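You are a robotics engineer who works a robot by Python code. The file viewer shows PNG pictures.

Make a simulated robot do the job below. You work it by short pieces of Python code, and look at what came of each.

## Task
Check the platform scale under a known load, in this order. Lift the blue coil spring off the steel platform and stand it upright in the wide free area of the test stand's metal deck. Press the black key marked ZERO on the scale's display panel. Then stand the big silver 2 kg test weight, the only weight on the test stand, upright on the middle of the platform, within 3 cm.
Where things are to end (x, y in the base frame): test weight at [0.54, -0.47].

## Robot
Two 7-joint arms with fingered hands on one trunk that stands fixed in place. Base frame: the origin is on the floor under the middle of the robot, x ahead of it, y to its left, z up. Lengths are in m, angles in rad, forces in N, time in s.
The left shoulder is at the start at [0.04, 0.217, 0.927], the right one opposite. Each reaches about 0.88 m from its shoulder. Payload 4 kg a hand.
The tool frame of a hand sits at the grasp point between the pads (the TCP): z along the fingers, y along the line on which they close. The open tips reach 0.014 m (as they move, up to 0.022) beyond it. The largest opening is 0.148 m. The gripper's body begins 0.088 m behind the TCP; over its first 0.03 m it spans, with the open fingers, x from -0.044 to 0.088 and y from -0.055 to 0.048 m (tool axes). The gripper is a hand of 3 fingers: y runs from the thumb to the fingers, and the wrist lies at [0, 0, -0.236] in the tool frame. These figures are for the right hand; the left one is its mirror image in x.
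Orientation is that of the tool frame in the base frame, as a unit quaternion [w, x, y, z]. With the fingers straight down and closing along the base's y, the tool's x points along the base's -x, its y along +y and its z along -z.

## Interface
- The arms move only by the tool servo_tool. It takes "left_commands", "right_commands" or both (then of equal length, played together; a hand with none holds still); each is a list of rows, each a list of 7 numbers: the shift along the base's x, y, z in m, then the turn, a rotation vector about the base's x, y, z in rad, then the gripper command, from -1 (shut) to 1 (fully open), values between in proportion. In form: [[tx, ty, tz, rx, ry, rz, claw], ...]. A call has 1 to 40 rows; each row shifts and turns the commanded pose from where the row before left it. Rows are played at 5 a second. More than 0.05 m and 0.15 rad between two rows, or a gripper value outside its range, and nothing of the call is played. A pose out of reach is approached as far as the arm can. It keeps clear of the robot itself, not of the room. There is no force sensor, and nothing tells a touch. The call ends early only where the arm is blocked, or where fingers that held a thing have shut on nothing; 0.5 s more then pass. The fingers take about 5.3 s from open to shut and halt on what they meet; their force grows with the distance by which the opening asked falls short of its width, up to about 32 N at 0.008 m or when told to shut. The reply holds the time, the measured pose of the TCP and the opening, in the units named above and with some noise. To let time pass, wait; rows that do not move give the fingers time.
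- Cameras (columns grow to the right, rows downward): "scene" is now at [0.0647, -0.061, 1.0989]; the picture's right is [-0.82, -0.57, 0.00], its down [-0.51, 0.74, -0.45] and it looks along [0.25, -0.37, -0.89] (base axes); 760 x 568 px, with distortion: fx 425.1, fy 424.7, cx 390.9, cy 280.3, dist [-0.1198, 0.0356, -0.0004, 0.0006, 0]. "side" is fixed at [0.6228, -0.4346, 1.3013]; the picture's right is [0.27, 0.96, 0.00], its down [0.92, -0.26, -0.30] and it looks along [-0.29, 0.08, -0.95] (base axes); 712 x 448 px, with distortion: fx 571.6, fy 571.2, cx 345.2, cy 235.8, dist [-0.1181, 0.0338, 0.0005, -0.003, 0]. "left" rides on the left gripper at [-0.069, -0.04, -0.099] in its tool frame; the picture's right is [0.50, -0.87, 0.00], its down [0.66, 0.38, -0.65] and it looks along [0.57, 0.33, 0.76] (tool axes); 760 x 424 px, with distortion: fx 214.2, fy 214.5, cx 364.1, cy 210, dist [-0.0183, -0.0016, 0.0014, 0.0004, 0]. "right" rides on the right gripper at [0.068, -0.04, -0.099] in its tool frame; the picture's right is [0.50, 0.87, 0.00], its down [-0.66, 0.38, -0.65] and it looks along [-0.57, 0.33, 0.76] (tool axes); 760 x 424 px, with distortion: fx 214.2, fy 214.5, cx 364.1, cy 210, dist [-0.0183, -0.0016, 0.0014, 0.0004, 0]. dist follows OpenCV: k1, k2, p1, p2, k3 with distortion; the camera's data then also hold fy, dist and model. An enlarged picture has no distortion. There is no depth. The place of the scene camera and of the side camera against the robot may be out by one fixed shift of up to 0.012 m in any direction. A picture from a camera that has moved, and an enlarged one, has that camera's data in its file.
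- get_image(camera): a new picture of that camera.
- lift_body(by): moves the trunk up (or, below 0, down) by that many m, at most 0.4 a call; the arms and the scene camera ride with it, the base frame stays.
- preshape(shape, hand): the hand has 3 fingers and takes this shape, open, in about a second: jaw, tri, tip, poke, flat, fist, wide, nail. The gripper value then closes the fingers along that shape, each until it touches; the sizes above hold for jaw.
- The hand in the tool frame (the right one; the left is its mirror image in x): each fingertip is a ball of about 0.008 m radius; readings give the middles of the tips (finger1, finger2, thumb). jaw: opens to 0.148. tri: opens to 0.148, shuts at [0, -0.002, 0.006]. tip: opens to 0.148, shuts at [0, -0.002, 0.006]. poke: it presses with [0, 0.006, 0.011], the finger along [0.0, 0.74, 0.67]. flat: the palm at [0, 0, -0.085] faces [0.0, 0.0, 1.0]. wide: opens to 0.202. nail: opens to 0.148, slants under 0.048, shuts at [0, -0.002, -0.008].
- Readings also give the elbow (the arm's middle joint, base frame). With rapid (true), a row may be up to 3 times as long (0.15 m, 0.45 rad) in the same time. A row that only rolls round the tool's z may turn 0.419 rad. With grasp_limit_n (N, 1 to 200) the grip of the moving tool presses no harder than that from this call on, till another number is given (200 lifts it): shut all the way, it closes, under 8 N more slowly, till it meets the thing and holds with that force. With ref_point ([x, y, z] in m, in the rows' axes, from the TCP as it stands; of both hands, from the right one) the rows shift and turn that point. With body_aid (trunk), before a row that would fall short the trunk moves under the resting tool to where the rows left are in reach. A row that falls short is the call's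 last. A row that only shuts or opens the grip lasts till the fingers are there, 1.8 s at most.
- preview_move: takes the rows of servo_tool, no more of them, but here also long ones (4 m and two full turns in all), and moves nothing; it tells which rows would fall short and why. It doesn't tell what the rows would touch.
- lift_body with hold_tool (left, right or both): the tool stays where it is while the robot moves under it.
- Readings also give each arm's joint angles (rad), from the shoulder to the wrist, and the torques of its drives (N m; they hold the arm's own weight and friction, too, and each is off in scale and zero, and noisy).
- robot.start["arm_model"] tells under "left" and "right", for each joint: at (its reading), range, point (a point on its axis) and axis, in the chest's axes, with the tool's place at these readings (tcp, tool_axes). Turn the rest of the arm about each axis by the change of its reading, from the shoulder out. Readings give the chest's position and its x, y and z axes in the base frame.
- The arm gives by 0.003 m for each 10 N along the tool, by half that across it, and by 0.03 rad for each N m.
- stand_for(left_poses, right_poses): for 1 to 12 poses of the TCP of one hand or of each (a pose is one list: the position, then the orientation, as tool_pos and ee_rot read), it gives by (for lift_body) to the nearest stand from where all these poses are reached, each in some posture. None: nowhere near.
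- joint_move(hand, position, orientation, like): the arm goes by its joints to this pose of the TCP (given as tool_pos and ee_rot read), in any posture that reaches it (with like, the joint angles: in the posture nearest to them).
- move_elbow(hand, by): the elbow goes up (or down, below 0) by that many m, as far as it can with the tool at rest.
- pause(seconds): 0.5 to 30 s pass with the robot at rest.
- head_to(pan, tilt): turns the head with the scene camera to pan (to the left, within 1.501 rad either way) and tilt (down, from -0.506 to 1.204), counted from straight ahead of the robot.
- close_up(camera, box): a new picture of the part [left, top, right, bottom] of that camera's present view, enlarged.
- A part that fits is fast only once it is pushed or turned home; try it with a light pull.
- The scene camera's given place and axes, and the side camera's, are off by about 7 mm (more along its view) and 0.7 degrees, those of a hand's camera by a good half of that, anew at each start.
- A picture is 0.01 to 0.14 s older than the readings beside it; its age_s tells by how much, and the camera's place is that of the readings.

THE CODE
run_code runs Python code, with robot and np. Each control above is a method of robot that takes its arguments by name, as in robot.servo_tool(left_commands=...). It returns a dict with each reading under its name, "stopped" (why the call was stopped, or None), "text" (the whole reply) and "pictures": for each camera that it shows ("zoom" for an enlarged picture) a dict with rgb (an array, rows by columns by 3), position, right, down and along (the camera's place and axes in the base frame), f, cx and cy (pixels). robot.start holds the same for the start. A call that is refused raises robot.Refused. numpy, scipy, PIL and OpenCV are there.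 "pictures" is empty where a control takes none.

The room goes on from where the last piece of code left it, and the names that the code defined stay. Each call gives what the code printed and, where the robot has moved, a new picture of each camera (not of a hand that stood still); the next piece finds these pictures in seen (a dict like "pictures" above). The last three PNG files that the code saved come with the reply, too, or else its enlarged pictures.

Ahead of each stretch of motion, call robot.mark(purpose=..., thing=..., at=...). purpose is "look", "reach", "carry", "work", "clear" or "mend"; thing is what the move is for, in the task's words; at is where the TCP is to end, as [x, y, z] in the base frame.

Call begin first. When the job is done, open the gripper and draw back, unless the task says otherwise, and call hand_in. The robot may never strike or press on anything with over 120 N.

Request:
begin()

```text
The code runs in /workdir/runs/start0.
time: 0.0
left_tool_pos: [0.4518, -0.0157, 0.5851]
left_ee_rot: [0.0, 0.001, 1.0, 0.001]
left_finger_gap: 0.1479
left_shape: jaw
left_fingertips: [[-0.0713, 0.0417, 0.0059], [0.0722, 0.041, 0.0063], [0.0, -0.0817, 0.0059]]
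left_joint angles: [1.522, 0.169, -1.848, 1.665, -2.101, 1.536, -0.506]
left_joint torques: [27.42, -0.54, 4.36, 0.47, 0.02, 0.01, -0.12]
left_elbow: [0.4048, 0.2488, 0.8997]
right_tool_pos: [0.2072, -0.3225, 0.4992]
right_ee_rot: [-0.001, -0.001, 1.0, -0.001]
right_finger_gap: 0.1479
right_shape: jaw
right_fingertips: [[0.0706, 0.041, 0.006], [-0.0714, 0.0406, 0.0063], [-0.0002, -0.082, 0.0057]]
right_joint angles: [0.218, 1.295, -1.0, 2.499, 1.274, -1.651, 0.105]
right_joint torques: [4.45, 11.44, 3.82, 3.93, 0.02, 0.04, 0.1]
right_elbow: [0.0846, -0.5635, 0.8074]
trunk travel left (down, up): [-0.098, 0.408]
chest position: [0.0037, -0.0013, 0.9266]
chest axes: [[1.0, 0.0002, -0.0034], [-0.0002, 1.0, 0.0017], [0.0034, -0.0017, 1.0]]
head pan, tilt: [-0.965, 1.103]
at 0 s; pictures: scene, right, left, side
```

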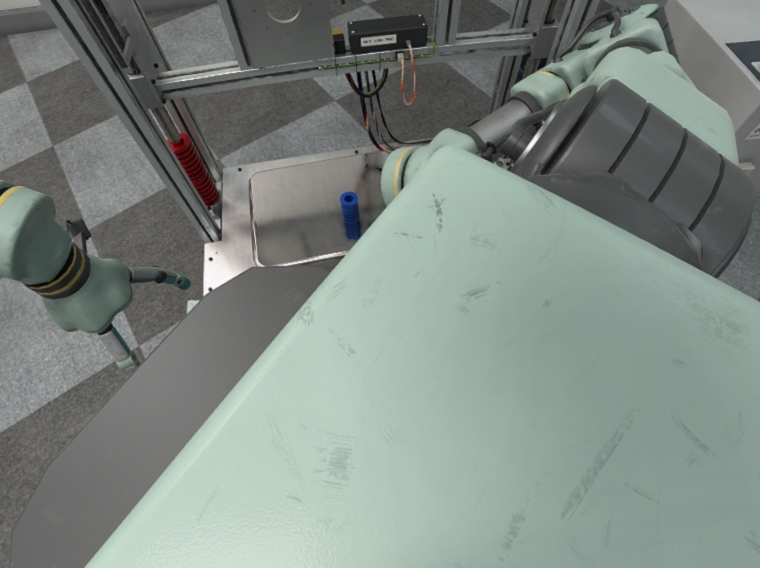

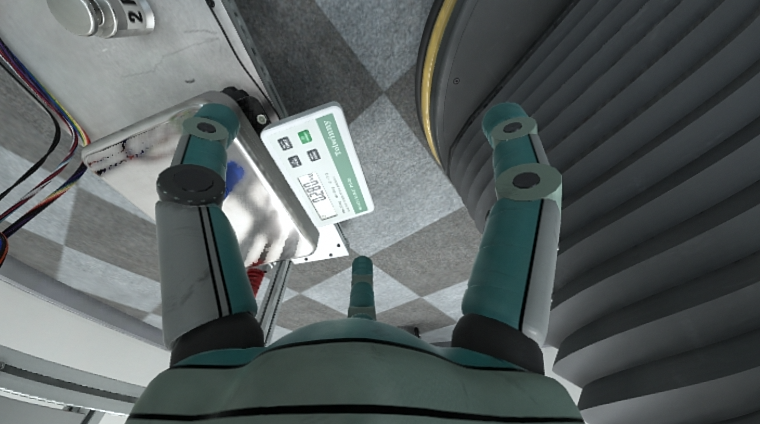

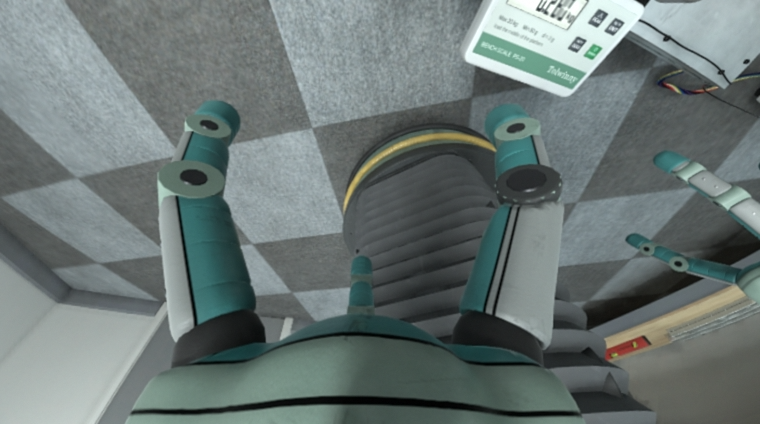

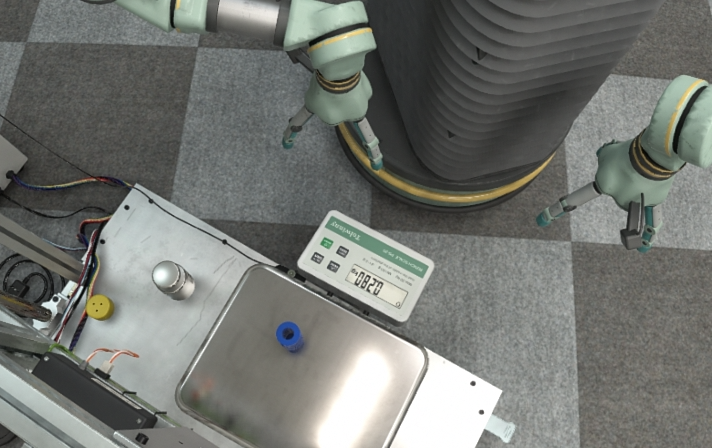

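```python
import json, pickle
from PIL import Image
S=robot.start
print(S.keys())
for k,p in S['pictures'].items():
    print(k,{a:(b if a!='rgb' else b.shape) for a,b in p.items()})
print(S['arm_model'])
for k in ['scene','side','right']:
    im=Image.fromarray(S['pictures'][k]['rgb']); im.resize((im.width*2,im.height*2),Image.LANCZOS).save(f'{k}0.png')
```

```text
dict_keys(['stopped', 'text', 'time', 'left_tool_pos', 'left_ee_rot', 'left_finger_gap', 'left_shape', 'left_fingertips', 'left_joint angles', 'left_joint torques', 'left_elbow', 'right_tool_pos', 'right_ee_rot', 'right_finger_gap', 'right_shape', 'right_fingertips', 'right_joint angles', 'right_joint torques', 'right_elbow', 'trunk travel left (down, up)', 'chest position', 'chest axes', 'head pan, tilt', 'pictures', 'arm_model'])
scene {'position': array([ 0.0647, -0.061 ,  1.0989]), 'right': array([-0.8225, -0.5688,  0.0018]), 'down': array([-0.5093,  0.7351, -0.4475]), 'along': array([ 0.2532, -0.369 , -0.8943]), 'f': 425.1, 'cx': 390.9, 'cy': 280.3, 'fy': 424.7, 'dist': array([-0.1198,  0.0356, -0.0004,  0.0006,  0.    ]), 'model': 'radial', 'age_s': 0.02, 'rgb': (568, 760, 3)}
right {'position': array([ 0.1392, -0.3617,  0.5966]), 'right': array([-0.5015,  0.8652,  0.0017]), 'down': array([0.6549, 0.3783, 0.6542]), 'along': array([ 0.5654,  0.3292, -0.7563]), 'f': 214.2, 'cx': 364.1, 'cy': 210.0, 'fy': 214.5, 'dist': array([-0.0183, -0.0016,  0.0014,  0.0004,  0.    ]), 'model': 'radial', 'age_s': 0.034, 'rgb': (424, 760, 3)}
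left {'position': array([ 0.5211, -0.0551,  0.6844]), 'right': array([-4.990e-01, -8.666e-01, -7.000e-04]), 'down': array([-0.6548,  0.3765,  0.6554]), 'along': array([-0.5677,  0.3275, -0.7553]), 'f': 214.2, 'cx': 364.1, 'cy': 210.0, 'fy': 214.5, 'dist': array([-0.0183, -0.0016,  0.0014,  0.0004,  0.    ]), 'model': 'radial', 'age_s': 0.018, 'rgb': (424, 760, 3)}
side {'position': array([ 0.6228, -0.4346,  1.3013]), 'right': array([0.2715, 0.9624, 0.    ]), 'down': array([ 0.9173, -0.2588, -0.3025]), 'along': array([-0.2912,  0.0821, -0.9531]), 'f': 571.6, 'cx': 345.2, 'cy': 235.8, 'fy': 571.2, 'dist': array([-0.1181,  0.0338,  0.0005, -0.003 ,  0.    ]), 'model': 'radial', 'age_s': 0.099, 'rgb': (448, 712, 3)}
{'left': {'at': [1.5214, 0.16947, -1.84778, 1.66504, -2.10138, 1.53606, -0.50667], 'range': [[-1.15192, 2.96706], [-0.40143, 2.56563], [-2.56563, 2.56563], [0.03491, 2.51327], [-2.86234, 2.86234], [-2.86234, 2.86234], [-3.00197, 3.00197]], 'point': [[0.0368, 0.148, 0.0007], [0.0368, 0.2182, 0.0006], [0.1447, 0.2366, -0.0044], [0.4009, 0.2512, -0.0245], [0.4358, 0.1682, -0.0509], [0.4464, -0.0132, -0.1026], [0.4468, -0.0133, -0.1576]], 'axis': [[0.0, -1.0, 0.0017], [0.0459, 0.0017, 0.9989], [-0.9846, -0.1686, 0.0456], [-0.0903, 0.2679, -0.9592], [-0.0562, 0.9602, 0.2734], [0.7541, 0.4216, 0.5036], [-0.0059, 0.0026, 1.0]], 'slides': [False, False, False, False, False, False, False], 'tcp': [0.4478, -0.0138, -0.3382], 'tool_axes': [[-1.0, -0.0001, -0.0059], [-0.0001, 1.0, -0.0026], [0.0059, -0.0026, -1.0]]}, 'right': {'at': [0.21869, 1.29521, -0.99938, 2.50001, 1.27357, -1.65126, 0.10542], 'range': [[-1.15192, 2.96706], [-0.40143, 2.56563], [-2.56563, 2.56563], [0.03491, 2.51327], [-2.86234, 2.86234], [-2.86234, 2.86234], [-3.00197, 3.00197]], 'point': [[0.0368, -0.1448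, 0.0012], [0.0368, -0.215, 0.0013], [0.0434, -0.3204, -0.0276], [0.0799, -0.5597, -0.1152], [0.1313, -0.4909, -0.153], [0.202, -0.3195, -0.1889], [0.2024, -0.3196, -0.2439]], 'axis': [[0.0, -1.0, 0.0017], [-0.9754, -0.0004, -0.2203], [0.0599, -0.9627, -0.2637], [0.7058, -0.146, 0.6932], [0.3744, 0.9076, -0.1901], [0.8642, 0.091, -0.4948], [0.0065, -0.0029, -1.0]], 'slides': [False, False, False, False, False, False, False], 'tcp': [0.2035, -0.3201, -0.4245], 'tool_axes': [[-1.0, -0.0015, -0.0065], [-0.0014, 1.0, -0.0029], [0.0065, -0.0029, -1.0]]}}
at 0 s; pictures: scene0.png, side0.png, right0.png
```

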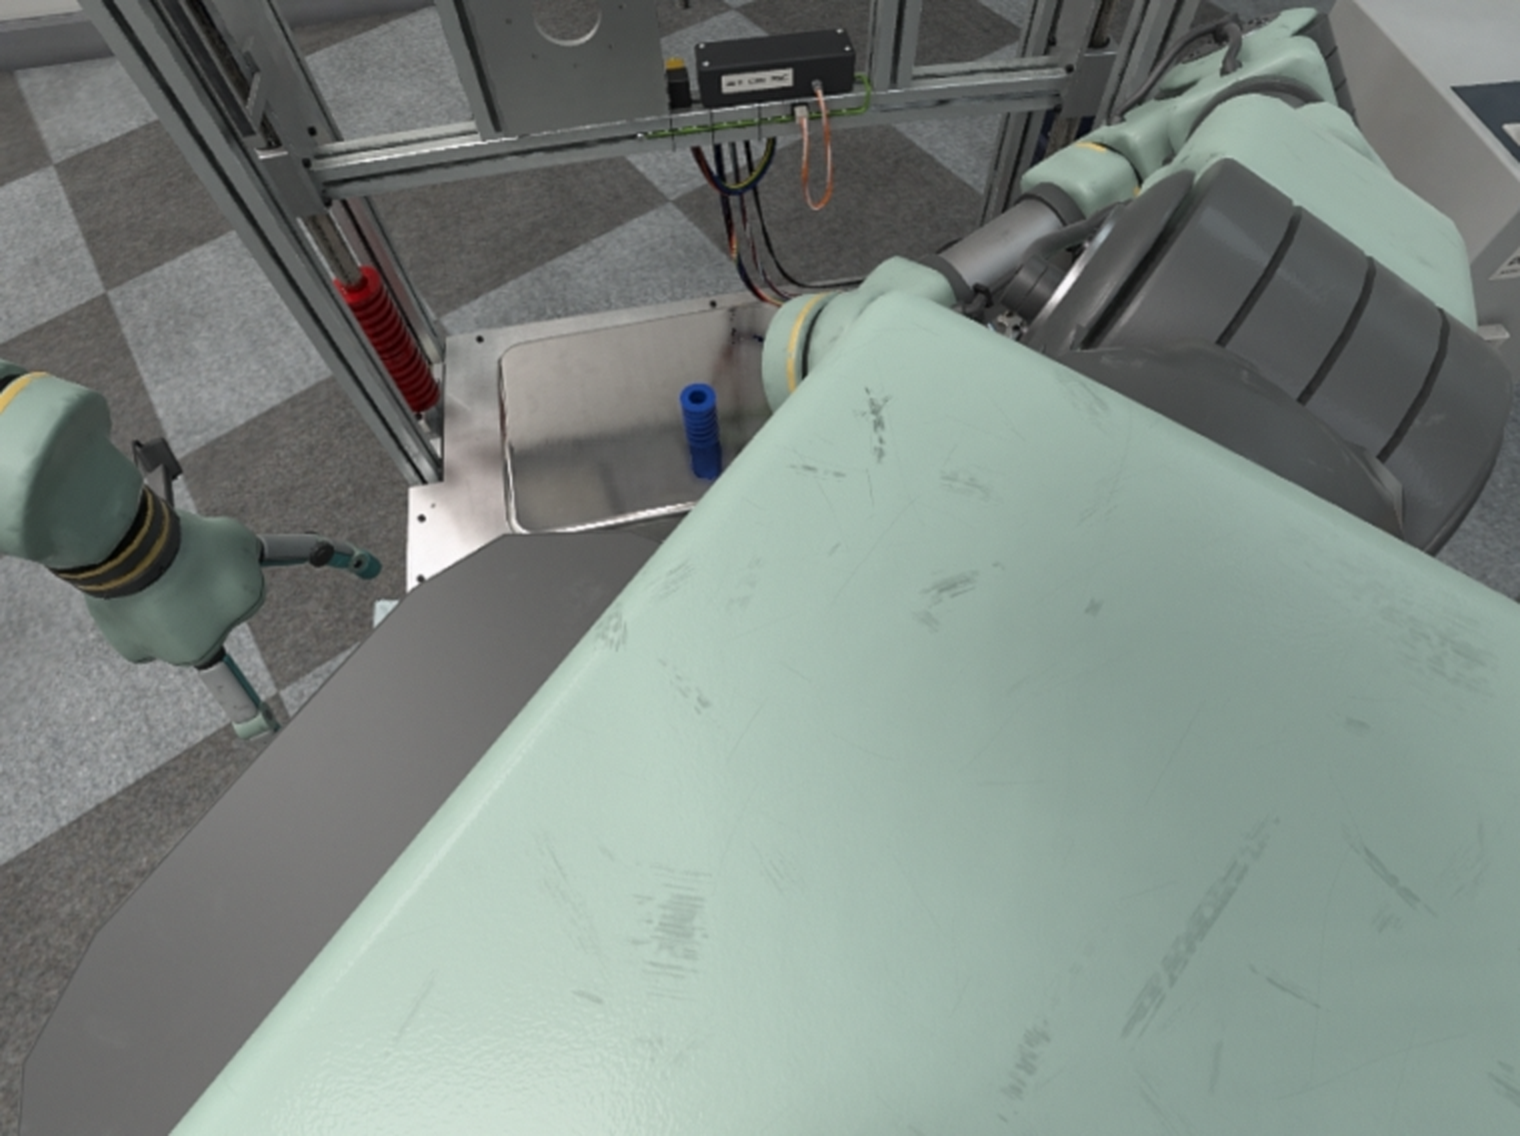

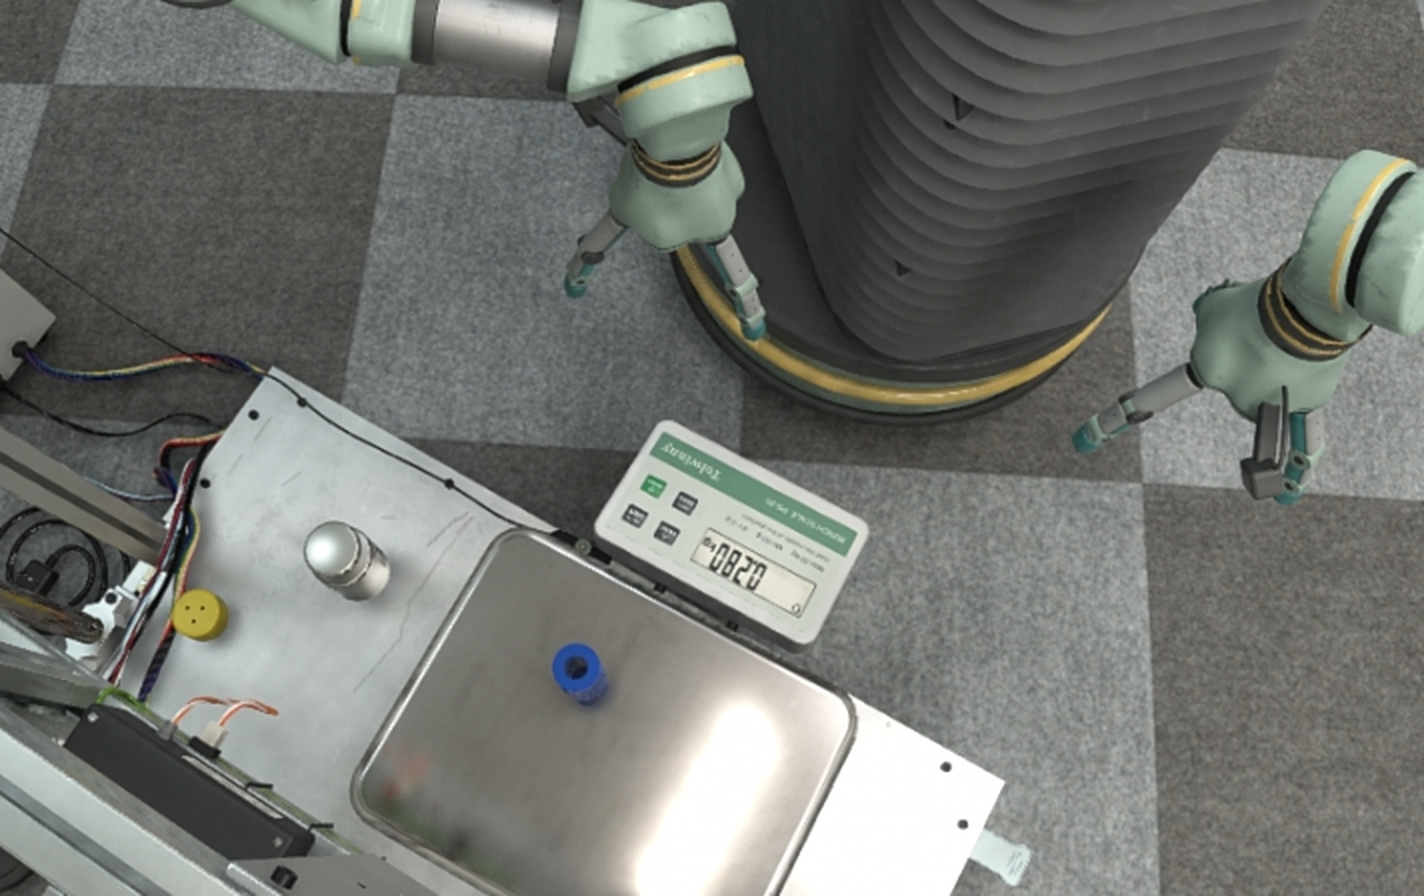

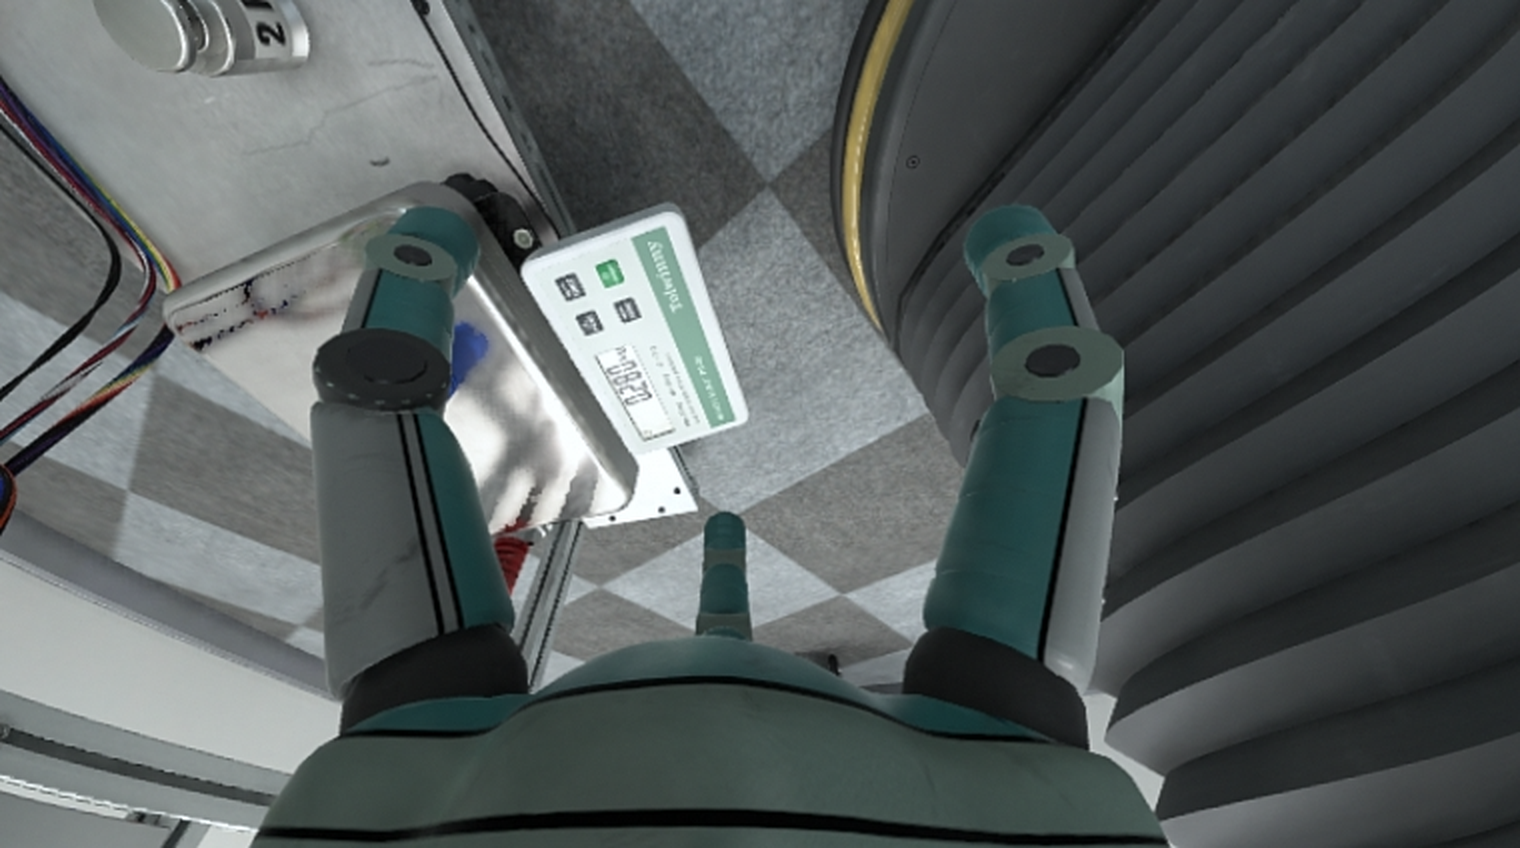

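```python
import cv2
def zoom(cam,box,name):
    r=robot.close_up(camera=cam,box=box)
    p=r['pictures']['zoom']
    Image.fromarray(p['rgb']).save(name+'.png')
    print(name,{a:(b if a!='rgb' else b.shape) for a,b in p.items()})
    return p
Z={}
Z['side_panel']=zoom('side',[290,200,440,330],'side_panel')
Z['right_panel']=zoom('right',[250,95,390,235],'right_panel')
Z['left_panel']=zoom('left',[460,0,660,110],'left_panel')
```

```text
side_panel {'position': array([ 0.6228, -0.4346,  1.3013]), 'right': array([0.2715, 0.9624, 0.    ]), 'down': array([ 0.9173, -0.2588, -0.3025]), 'along': array([-0.2912,  0.0821, -0.9531]), 'f': 1959.8, 'cx': 286.8, 'cy': 123.4, 'age_s': 0.099, 'rgb': (449, 712, 3)}
right_panel {'position': array([ 0.1392, -0.3617,  0.5966]), 'right': array([-0.5015,  0.8652,  0.0017]), 'down': array([0.6549, 0.3783, 0.6542]), 'along': array([ 0.5654,  0.3292, -0.7563]), 'f': 637.6, 'cx': 513.4, 'cy': 346.9, 'age_s': 0.034, 'rgb': (422, 760, 3)}
left_panel {'position': array([ 0.5211, -0.0551,  0.6844]), 'right': array([-4.990e-01, -8.666e-01, -7.000e-04]), 'down': array([-0.6548,  0.3765,  0.6554]), 'along': array([-0.5677,  0.3275, -0.7553]), 'f': 700.6, 'cx': -305.6, 'cy': 751.4, 'age_s': 0.018, 'rgb': (422, 760, 3)}
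at 0 s; pictures: side_panel.png, right_panel.png, left_panel.png
```

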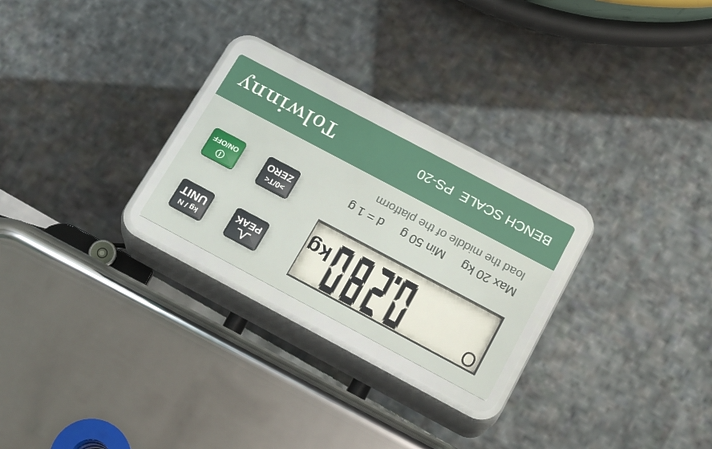

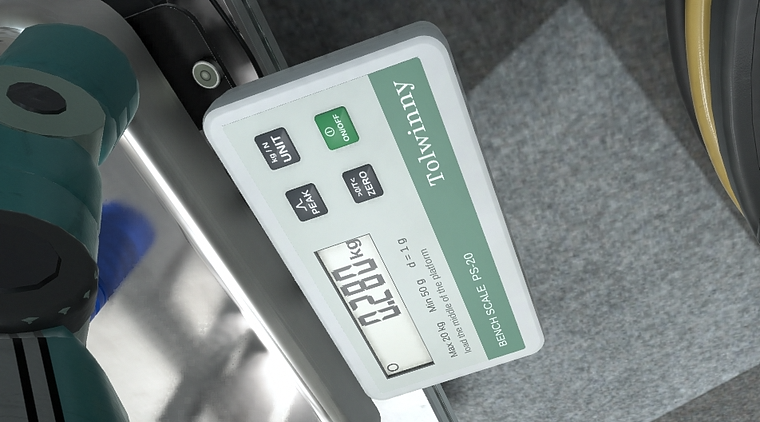

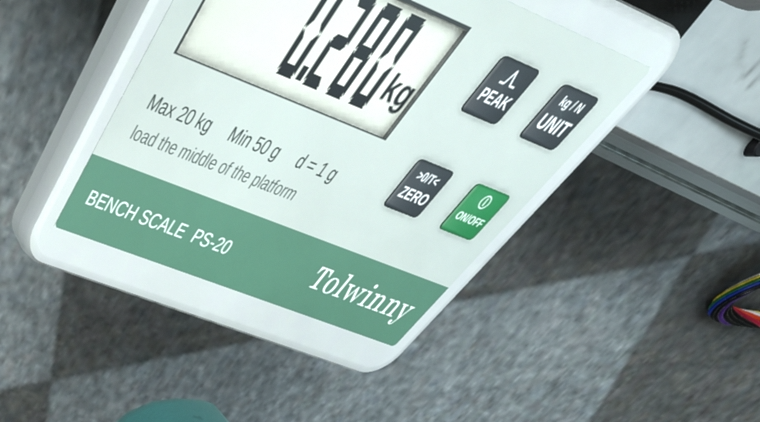

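```python
def ray(p,u,v):
    if 'dist' in p and p['dist'] is not None:
        K=np.array([[p['f'],0,p['cx']],[0,p.get('fy',p['f']),p['cy']],[0,0,1]])
        x,y=cv2.undistortPointsIter(np.array([[[u,v]]],float),K,np.array(p['dist'],float),None,None,(3,100,1e-9))[0,0]
    else:
        x,y=(u-p['cx'])/p['f'],(v-p['cy'])/p['f']
    d=x*np.array(p['right'])+y*np.array(p['down'])+np.array(p['along'])
    return np.array(p['position'],float),d/np.linalg.norm(d)
def proj(p,X):
    d=np.array(X,float)-p['position']
    c=np.array([d@p['right'],d@p['down'],d@p['along']])
    if 'dist' in p and p['dist'] is not None:
        K=np.array([[p['f'],0,p['cx']],[0,p.get('fy',p['f']),p['cy']],[0,0,1]])
        return cv2.projectPoints(c[None],np.zeros(3),np.zeros(3),K,np.array(p['dist'],float))[0].ravel()
    return np.array([p['cx']+p['f']*c[0]/c[2],p['cy']+p['f']*c[1]/c[2]])
def tri(obs):
    A=np.zeros((3,3));b=np.zeros(3);rs=[ray(*o) for o in obs]
    for o,d in rs:
        M=np.eye(3)-np.outer(d,d);A+=M;b+=M@o
    X=np.linalg.solve(A,b)
    return X,[np.linalg.norm(np.cross(X-o,d)) for o,d in rs]
def onz(p,u,v,z):
    o,d=ray(p,u,v);return o+d*(z-o[2])/d[2]
np.set_printoptions(precision=4,suppress=True)
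keys={'ZERO':[(277.5,177.5),(363,183.5),(419,188)],'ON':[(223,148),(337,128),(475,211)],'UNIT':[(191,199),(277,149),(559,118)],'PEAK':[(246,229),(307,202),(500,90)],
'lcd1':[(319,220),(369,234),(386,139)],'band1':[(239,54),(417,56),(398,346)],'band2':[(575,228),(526,349),(55,226)]}
for k,v in keys.items():
    obs=[(Z[n],*q) for n,q in zip(['side_panel','right_panel','left_panel'],v)]
    print(k,*tri(obs),'| hands',*tri(obs[1:]))
Z['side_spring']=zoom('side',[250,305,330,365],'side_spring')
Z['scene_spring']=zoom('scene',[300,175,400,255],'scene_spring')
Z['side_weight']=zoom('side',[130,245,220,315],'side_weight')
```

```text
ZERO [ 0.3315 -0.3535  0.2484] [np.float64(0.004195040096803913), np.float64(0.0029853529113840647), np.float64(0.0018714745516728293)] | hands [ 0.3325 -0.3508  0.2497] [np.float64(0.0004270747786808407), np.float64(0.00042707477868078375)]
ON [ 0.307  -0.3783  0.2485] [np.float64(0.004340925223985117), np.float64(0.003132418786634164), np.float64(0.0019323994260399412)] | hands [ 0.3082 -0.3754  0.2498] [np.float64(0.0005148155512624291), np.float64(0.000514815551262586)]
UNIT [ 0.3323 -0.4031  0.254 ] [np.float64(0.004563978689361149), np.float64(0.0033785446475247953), np.float64(0.002103568418898708)] | hands [ 0.3333 -0.3999  0.2557] [np.float64(0.0006791959068201647), np.float64(0.0006791959068200745)]
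PEAK [ 0.3567 -0.3784  0.2532] [np.float64(0.0043726048911960245), np.float64(0.003265535536644465), np.float64(0.0016675200434046141)] | hands [ 0.3576 -0.3755  0.2547] [np.float64(0.00019291758057212355), np.float64(0.00019291758057205302)]
lcd1 [ 0.3613 -0.3379  0.2493] [np.float64(0.0042514944111352385), np.float64(0.00302325423693972), np.float64(0.0018827238600850594)] | hands [ 0.3621 -0.3351  0.2508] [np.float64(0.00038721096656028263), np.float64(0.0003872109665602335)]
band1 [ 0.2523 -0.3546  0.2412] [np.float64(0.003838589657421869), np.float64(0.0026799725441015053), np.float64(0.0024398911708111985)] | hands [ 0.2533 -0.3521  0.2428] [np.float64(0.001198577782653328), np.float64(0.0011985777826533722)]
band2 [ 0.4017 -0.2002  0.2395] [np.float64(0.0044717084260023415), np.float64(0.0028825993287149862), np.float64(0.002039608556940969)] | hands [ 0.4024 -0.1977  0.2407] [np.float64(4.16968502954272e-05), np.float64(4.169685029551458e-05)]
side_spring {'position': array([ 0.6228, -0.4346,  1.3013]), 'right': array([0.2715, 0.9624, 0.    ]), 'down': array([ 0.9173, -0.2588, -0.3025]), 'along': array([-0.2912,  0.0821, -0.9531]), 'f': 4210.3, 'cx': 764.5, 'cy': -511.0, 'age_s': 0.099, 'rgb': (449, 712, 3)}
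scene_spring {'position': array([ 0.0647, -0.061 ,  1.0989]), 'right': array([-0.8225, -0.5688,  0.0018]), 'down': array([-0.5093,  0.7351, -0.4475]), 'along': array([ 0.2532, -0.369 , -0.8943]), 'f': 2970.5, 'cx': 669.5, 'cy': 745.5, 'age_s': 0.02, 'rgb': (568, 760, 3)}
side_weight {'position': array([ 0.6228, -0.4346,  1.3013]), 'right': array([0.2715, 0.9624, 0.    ]), 'down': array([ 0.9173, -0.2588, -0.3025]), 'along': array([-0.2912,  0.0821, -0.9531]), 'f': 3600.4, 'cx': 1439.5, 'cy': -58.2, 'age_s': 0.099, 'rgb': (449, 712, 3)}
at 0 s; pictures: side_spring.png, scene_spring.png, side_weight.png
```

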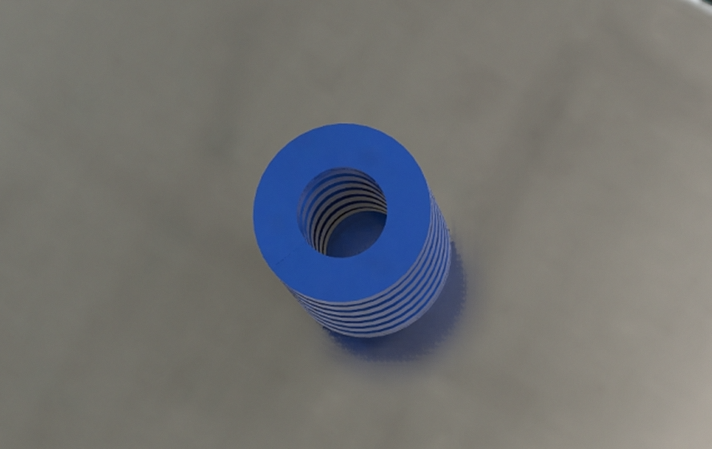

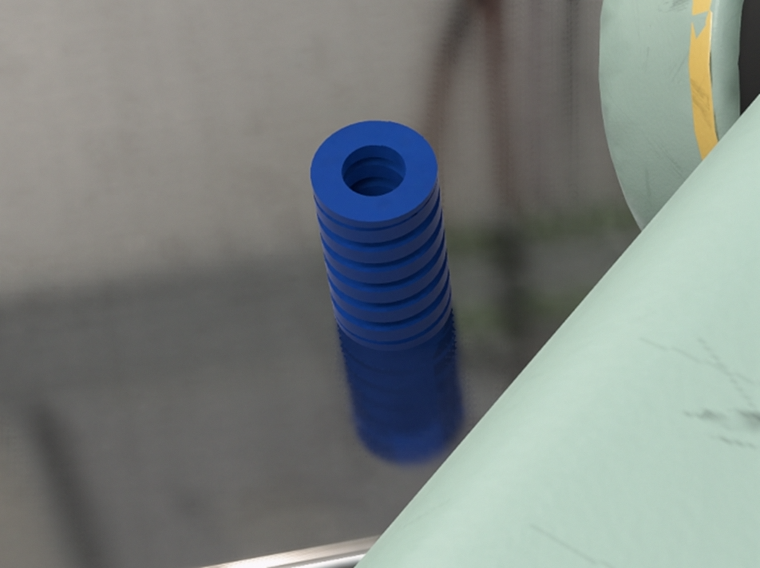

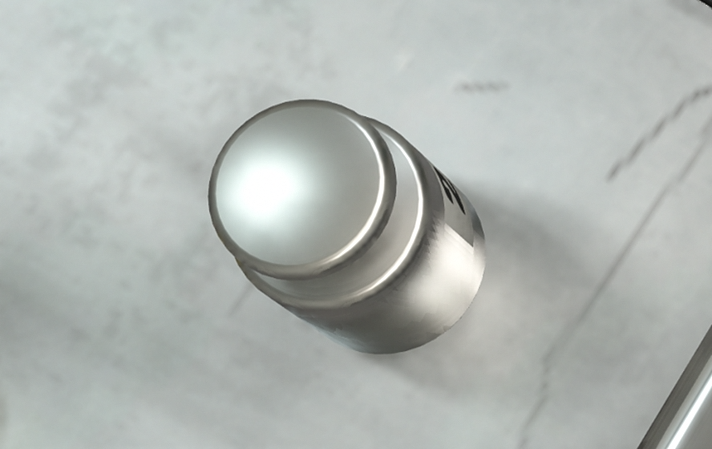

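```python
Z['right_weight']=zoom('right',[20,0,240,110],'right_weight')
Z['right_deckL']=zoom('right',[270,215,370,275],'right_deckL')
Z['left_deck']=zoom('left',[620,0,760,100],'left_deck')
```

```text
right_weight {'position': array([ 0.1392, -0.3617,  0.5966]), 'right': array([-0.5015,  0.8652,  0.0017]), 'down': array([0.6549, 0.3783, 0.6542]), 'along': array([ 0.5654,  0.3292, -0.7563]), 'f': 608.7, 'cx': 1117.1, 'cy': 696.9, 'age_s': 0.034, 'rgb': (422, 760, 3)}
right_deckL {'position': array([ 0.1392, -0.3617,  0.5966]), 'right': array([-0.5015,  0.8652,  0.0017]), 'down': array([0.6549, 0.3783, 0.6542]), 'along': array([ 0.5654,  0.3292, -0.7563]), 'f': 1500.0, 'cx': 690.5, 'cy': -35.1, 'age_s': 0.034, 'rgb': (422, 760, 3)}
left_deck {'position': array([ 0.5211, -0.0551,  0.6844]), 'right': array([-0.499 , -0.8666, -0.0007]), 'down': array([-0.6548,  0.3765,  0.6554]), 'along': array([-0.5677,  0.3275, -0.7553]), 'f': 593.8, 'cx': -676.4, 'cy': 740.0, 'age_s': 0.018, 'rgb': (422, 760, 3)}
at 0 s; pictures: right_weight.png, right_deckL.png, left_deck.png
```

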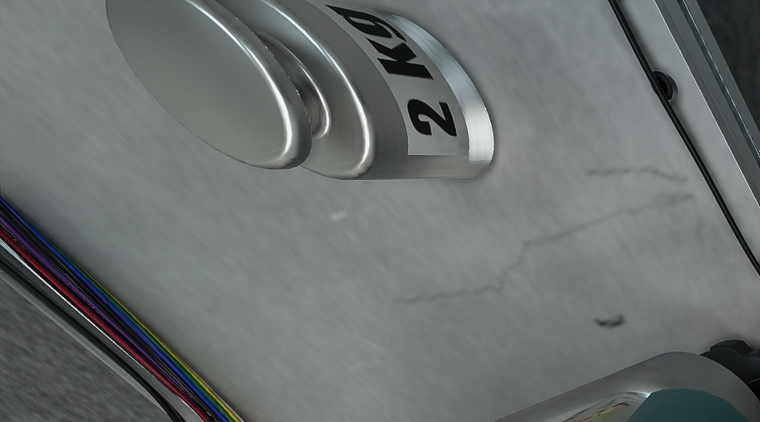

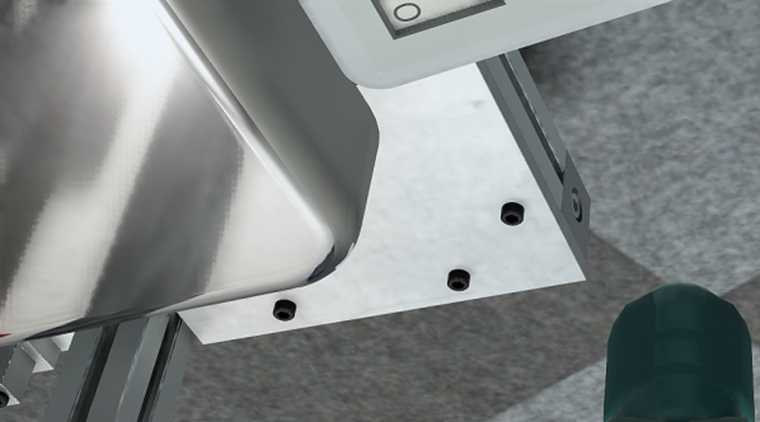

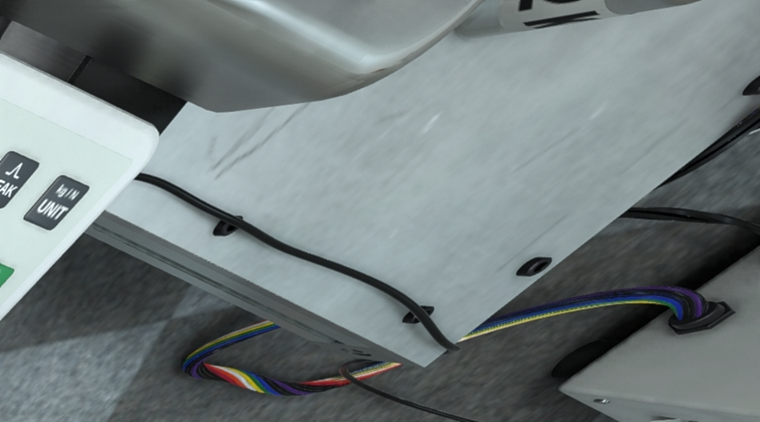

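```python
Z['side_deckR']=zoom('side',[40,170,300,400],'side_deckR')
Z['side_deckL']=zoom('side',[370,330,530,448],'side_deckL')
Z['scene_deck']=zoom('scene',[180,130,420,310],'scene_deck')
```

```text
side_deckR {'position': array([ 0.6228, -0.4346,  1.3013]), 'right': array([0.2715, 0.9624, 0.    ]), 'down': array([ 0.9173, -0.2588, -0.3025]), 'along': array([-0.2912,  0.0821, -0.9531]), 'f': 1075.5, 'cx': 696.3, 'cy': 127.9, 'age_s': 0.099, 'rgb': (449, 712, 3)}
side_deckL {'position': array([ 0.6228, -0.4346,  1.3013]), 'right': array([0.2715, 0.9624, 0.    ]), 'down': array([ 0.9173, -0.2588, -0.3025]), 'along': array([-0.2912,  0.0821, -0.9531]), 'f': 2066.4, 'cx': -34.3, 'cy': -342.1, 'age_s': 0.099, 'rgb': (449, 712, 3)}
scene_deck {'position': array([ 0.0647, -0.061 ,  1.0989]), 'right': array([-0.8225, -0.5688,  0.0018]), 'down': array([-0.5093,  0.7351, -0.4475]), 'along': array([ 0.2532, -0.369 , -0.8943]), 'f': 1286.2, 'cx': 668.8, 'cy': 475.5, 'age_s': 0.02, 'rgb': (568, 760, 3)}
at 0 s; pictures: side_deckR.png, side_deckL.png, scene_deck.png
```

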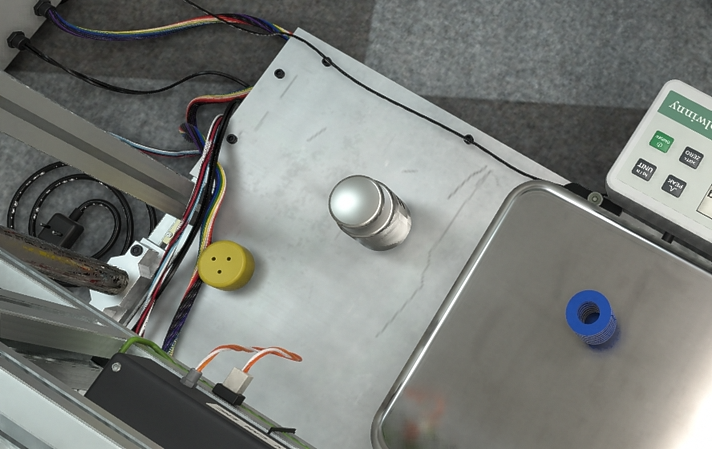

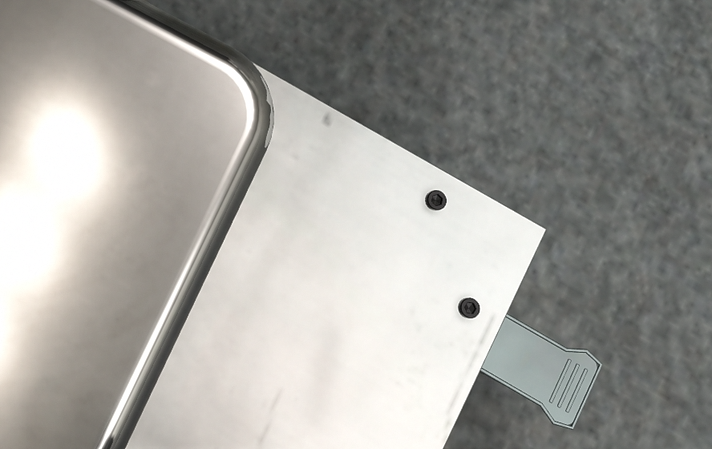

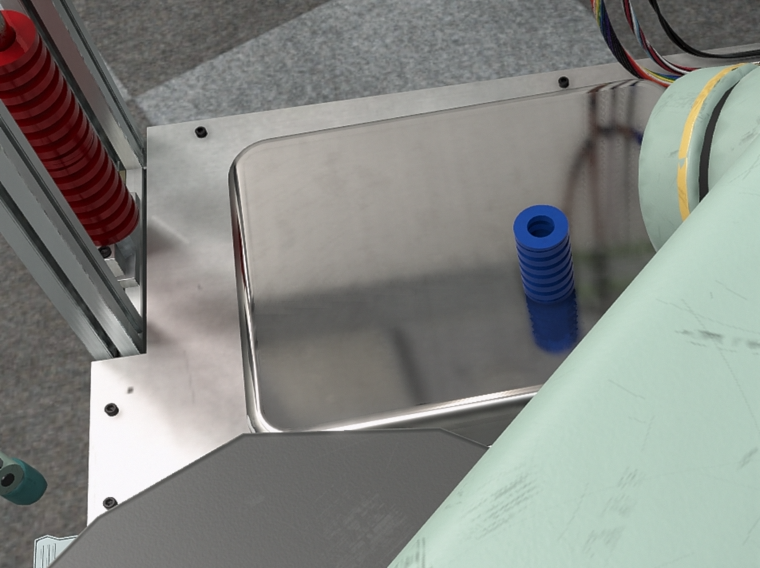

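```python
from scipy.spatial.transform import Rotation as Rot
def Rq(q): return Rot.from_quat([q[1],q[2],q[3],q[0]]).as_matrix()
def qR(R):
    q=Rot.from_matrix(R).as_quat(); return [float(q[3]),float(q[0]),float(q[1]),float(q[2])]
def tips(r,h):
    return np.array(r[h+'_tool_pos'])+np.array(r[h+'_fingertips'])@Rq(r[h+'_ee_rot']).T
from PIL import ImageDraw
def overlay(p,pts,name,rad=0.008,scale=1):
    im=Image.fromarray(p['rgb']); im=im.resize((im.width*scale,im.height*scale),Image.LANCZOS); d=ImageDraw.Draw(im)
    for X in pts:
        dep=(np.array(X)-p['position'])@p['along']
        if dep<=0: continue
        u,v=(proj(p,X)+0.5)*scale-0.5; r=max(0.7,rad*p['f']/dep*scale)
        d.ellipse([u-r,v-r,u+r,v+r],outline=(255,0,0))
    im.save(name+'.png')
Z['side_rt']=zoom('side',[270,110,400,185],'side_rt')
Z['side_lt']=zoom('side',[520,170,680,265],'side_lt')
Z['scene_lt']=zoom('scene',[90,255,220,380],'scene_lt')
T=np.vstack([tips(S,'right'),tips(S,'left')]);print(T)
for n in ['side_rt','side_lt','scene_lt']: overlay(Z[n],T,n)
```

```text
side_rt {'position': array([ 0.6228, -0.4346,  1.3013]), 'right': array([0.2715, 0.9624, 0.    ]), 'down': array([ 0.9173, -0.2588, -0.3025]), 'along': array([-0.2912,  0.0821, -0.9531]), 'f': 3109.7, 'cx': 411.1, 'cy': 708.0, 'age_s': 0.099, 'rgb': (449, 712, 3)}
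side_lt {'position': array([ 0.6228, -0.4346,  1.3013]), 'right': array([0.2715, 0.9624, 0.    ]), 'down': array([ 0.9173, -0.2588, -0.3025]), 'along': array([-0.2912,  0.0821, -0.9531]), 'f': 2340.1, 'cx': -726.0, 'cy': 303.5, 'age_s': 0.099, 'rgb': (449, 712, 3)}
scene_lt {'position': array([ 0.0647, -0.061 ,  1.0989]), 'right': array([-0.8225, -0.5688,  0.0018]), 'down': array([-0.5093,  0.7351, -0.4475]), 'along': array([ 0.2532, -0.369 , -0.8943]), 'f': 1811.8, 'cx': 1436.2, 'cy': 113.9, 'age_s': 0.02, 'rgb': (568, 760, 3)}
[[ 0.1365 -0.2817  0.4933]
 [ 0.2785 -0.2818  0.4927]
 [ 0.2076 -0.4045  0.4937]
 [ 0.5232  0.0259  0.5793]
 [ 0.3797  0.0255  0.5789]
 [ 0.4516 -0.0974  0.579 ]]
at 0 s; pictures: side_rt.png, side_lt.png, scene_lt.png
```

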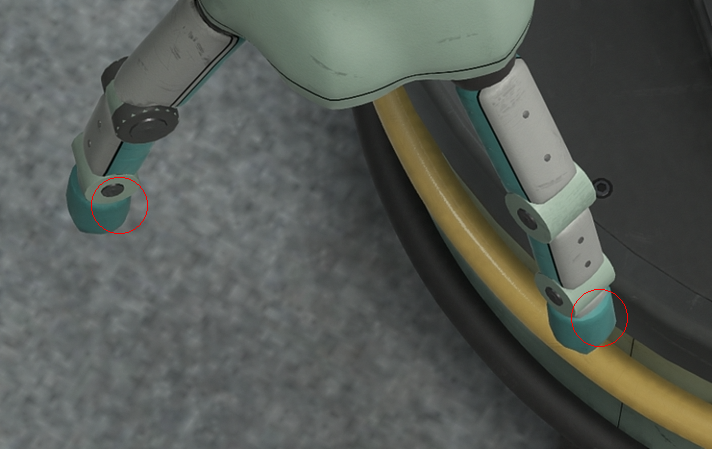

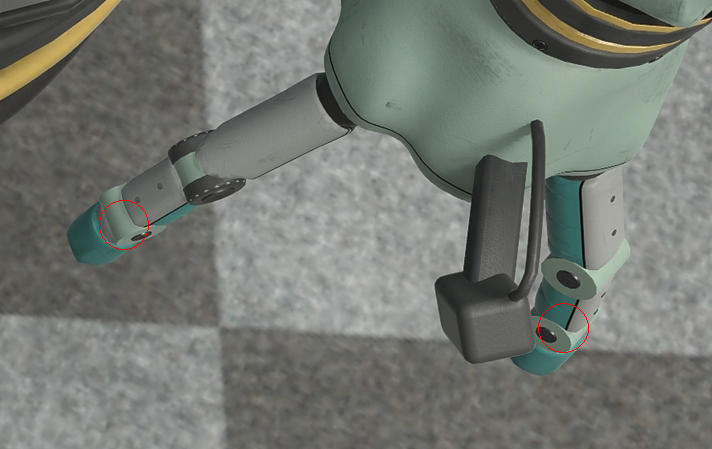

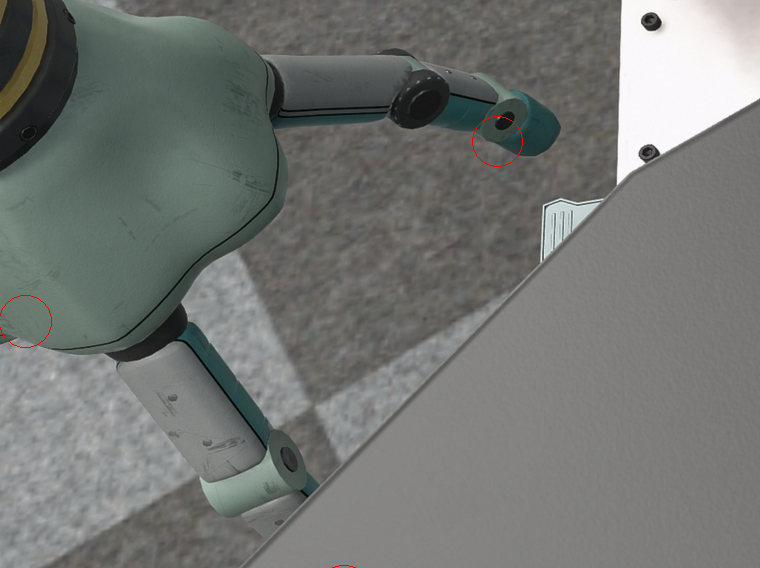

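```python
Z['side_beam']=zoom('side',[0,320,210,448],'side_beam')
Z['scene_beam']=zoom('scene',[290,0,470,120],'scene_beam')
Z['scene_all']=zoom('scene',[380,0,700,200],'scene_all')
```

```text
side_beam {'position': array([ 0.6228, -0.4346,  1.3013]), 'right': array([0.2715, 0.9624, 0.    ]), 'down': array([ 0.9173, -0.2588, -0.3025]), 'along': array([-0.2912,  0.0821, -0.9531]), 'f': 1795.6, 'cx': 1139.4, 'cy': -260.0, 'age_s': 0.099, 'rgb': (449, 712, 3)}
scene_beam {'position': array([ 0.0647, -0.061 ,  1.0989]), 'right': array([-0.8225, -0.5688,  0.0018]), 'down': array([-0.5093,  0.7351, -0.4475]), 'along': array([ 0.2532, -0.369 , -0.8943]), 'f': 1698.9, 'cx': 427.1, 'cy': 1203.1, 'age_s': 0.02, 'rgb': (568, 760, 3)}
scene_all {'position': array([ 0.0647, -0.061 ,  1.0989]), 'right': array([-0.8225, -0.5688,  0.0018]), 'down': array([-0.5093,  0.7351, -0.4475]), 'along': array([ 0.2532, -0.369 , -0.8943]), 'f': 921.2, 'cx': 25.0, 'cy': 705.1, 'age_s': 0.02, 'rgb': (568, 760, 3)}
at 0 s; pictures: side_beam.png, scene_beam.png, scene_all.png
```

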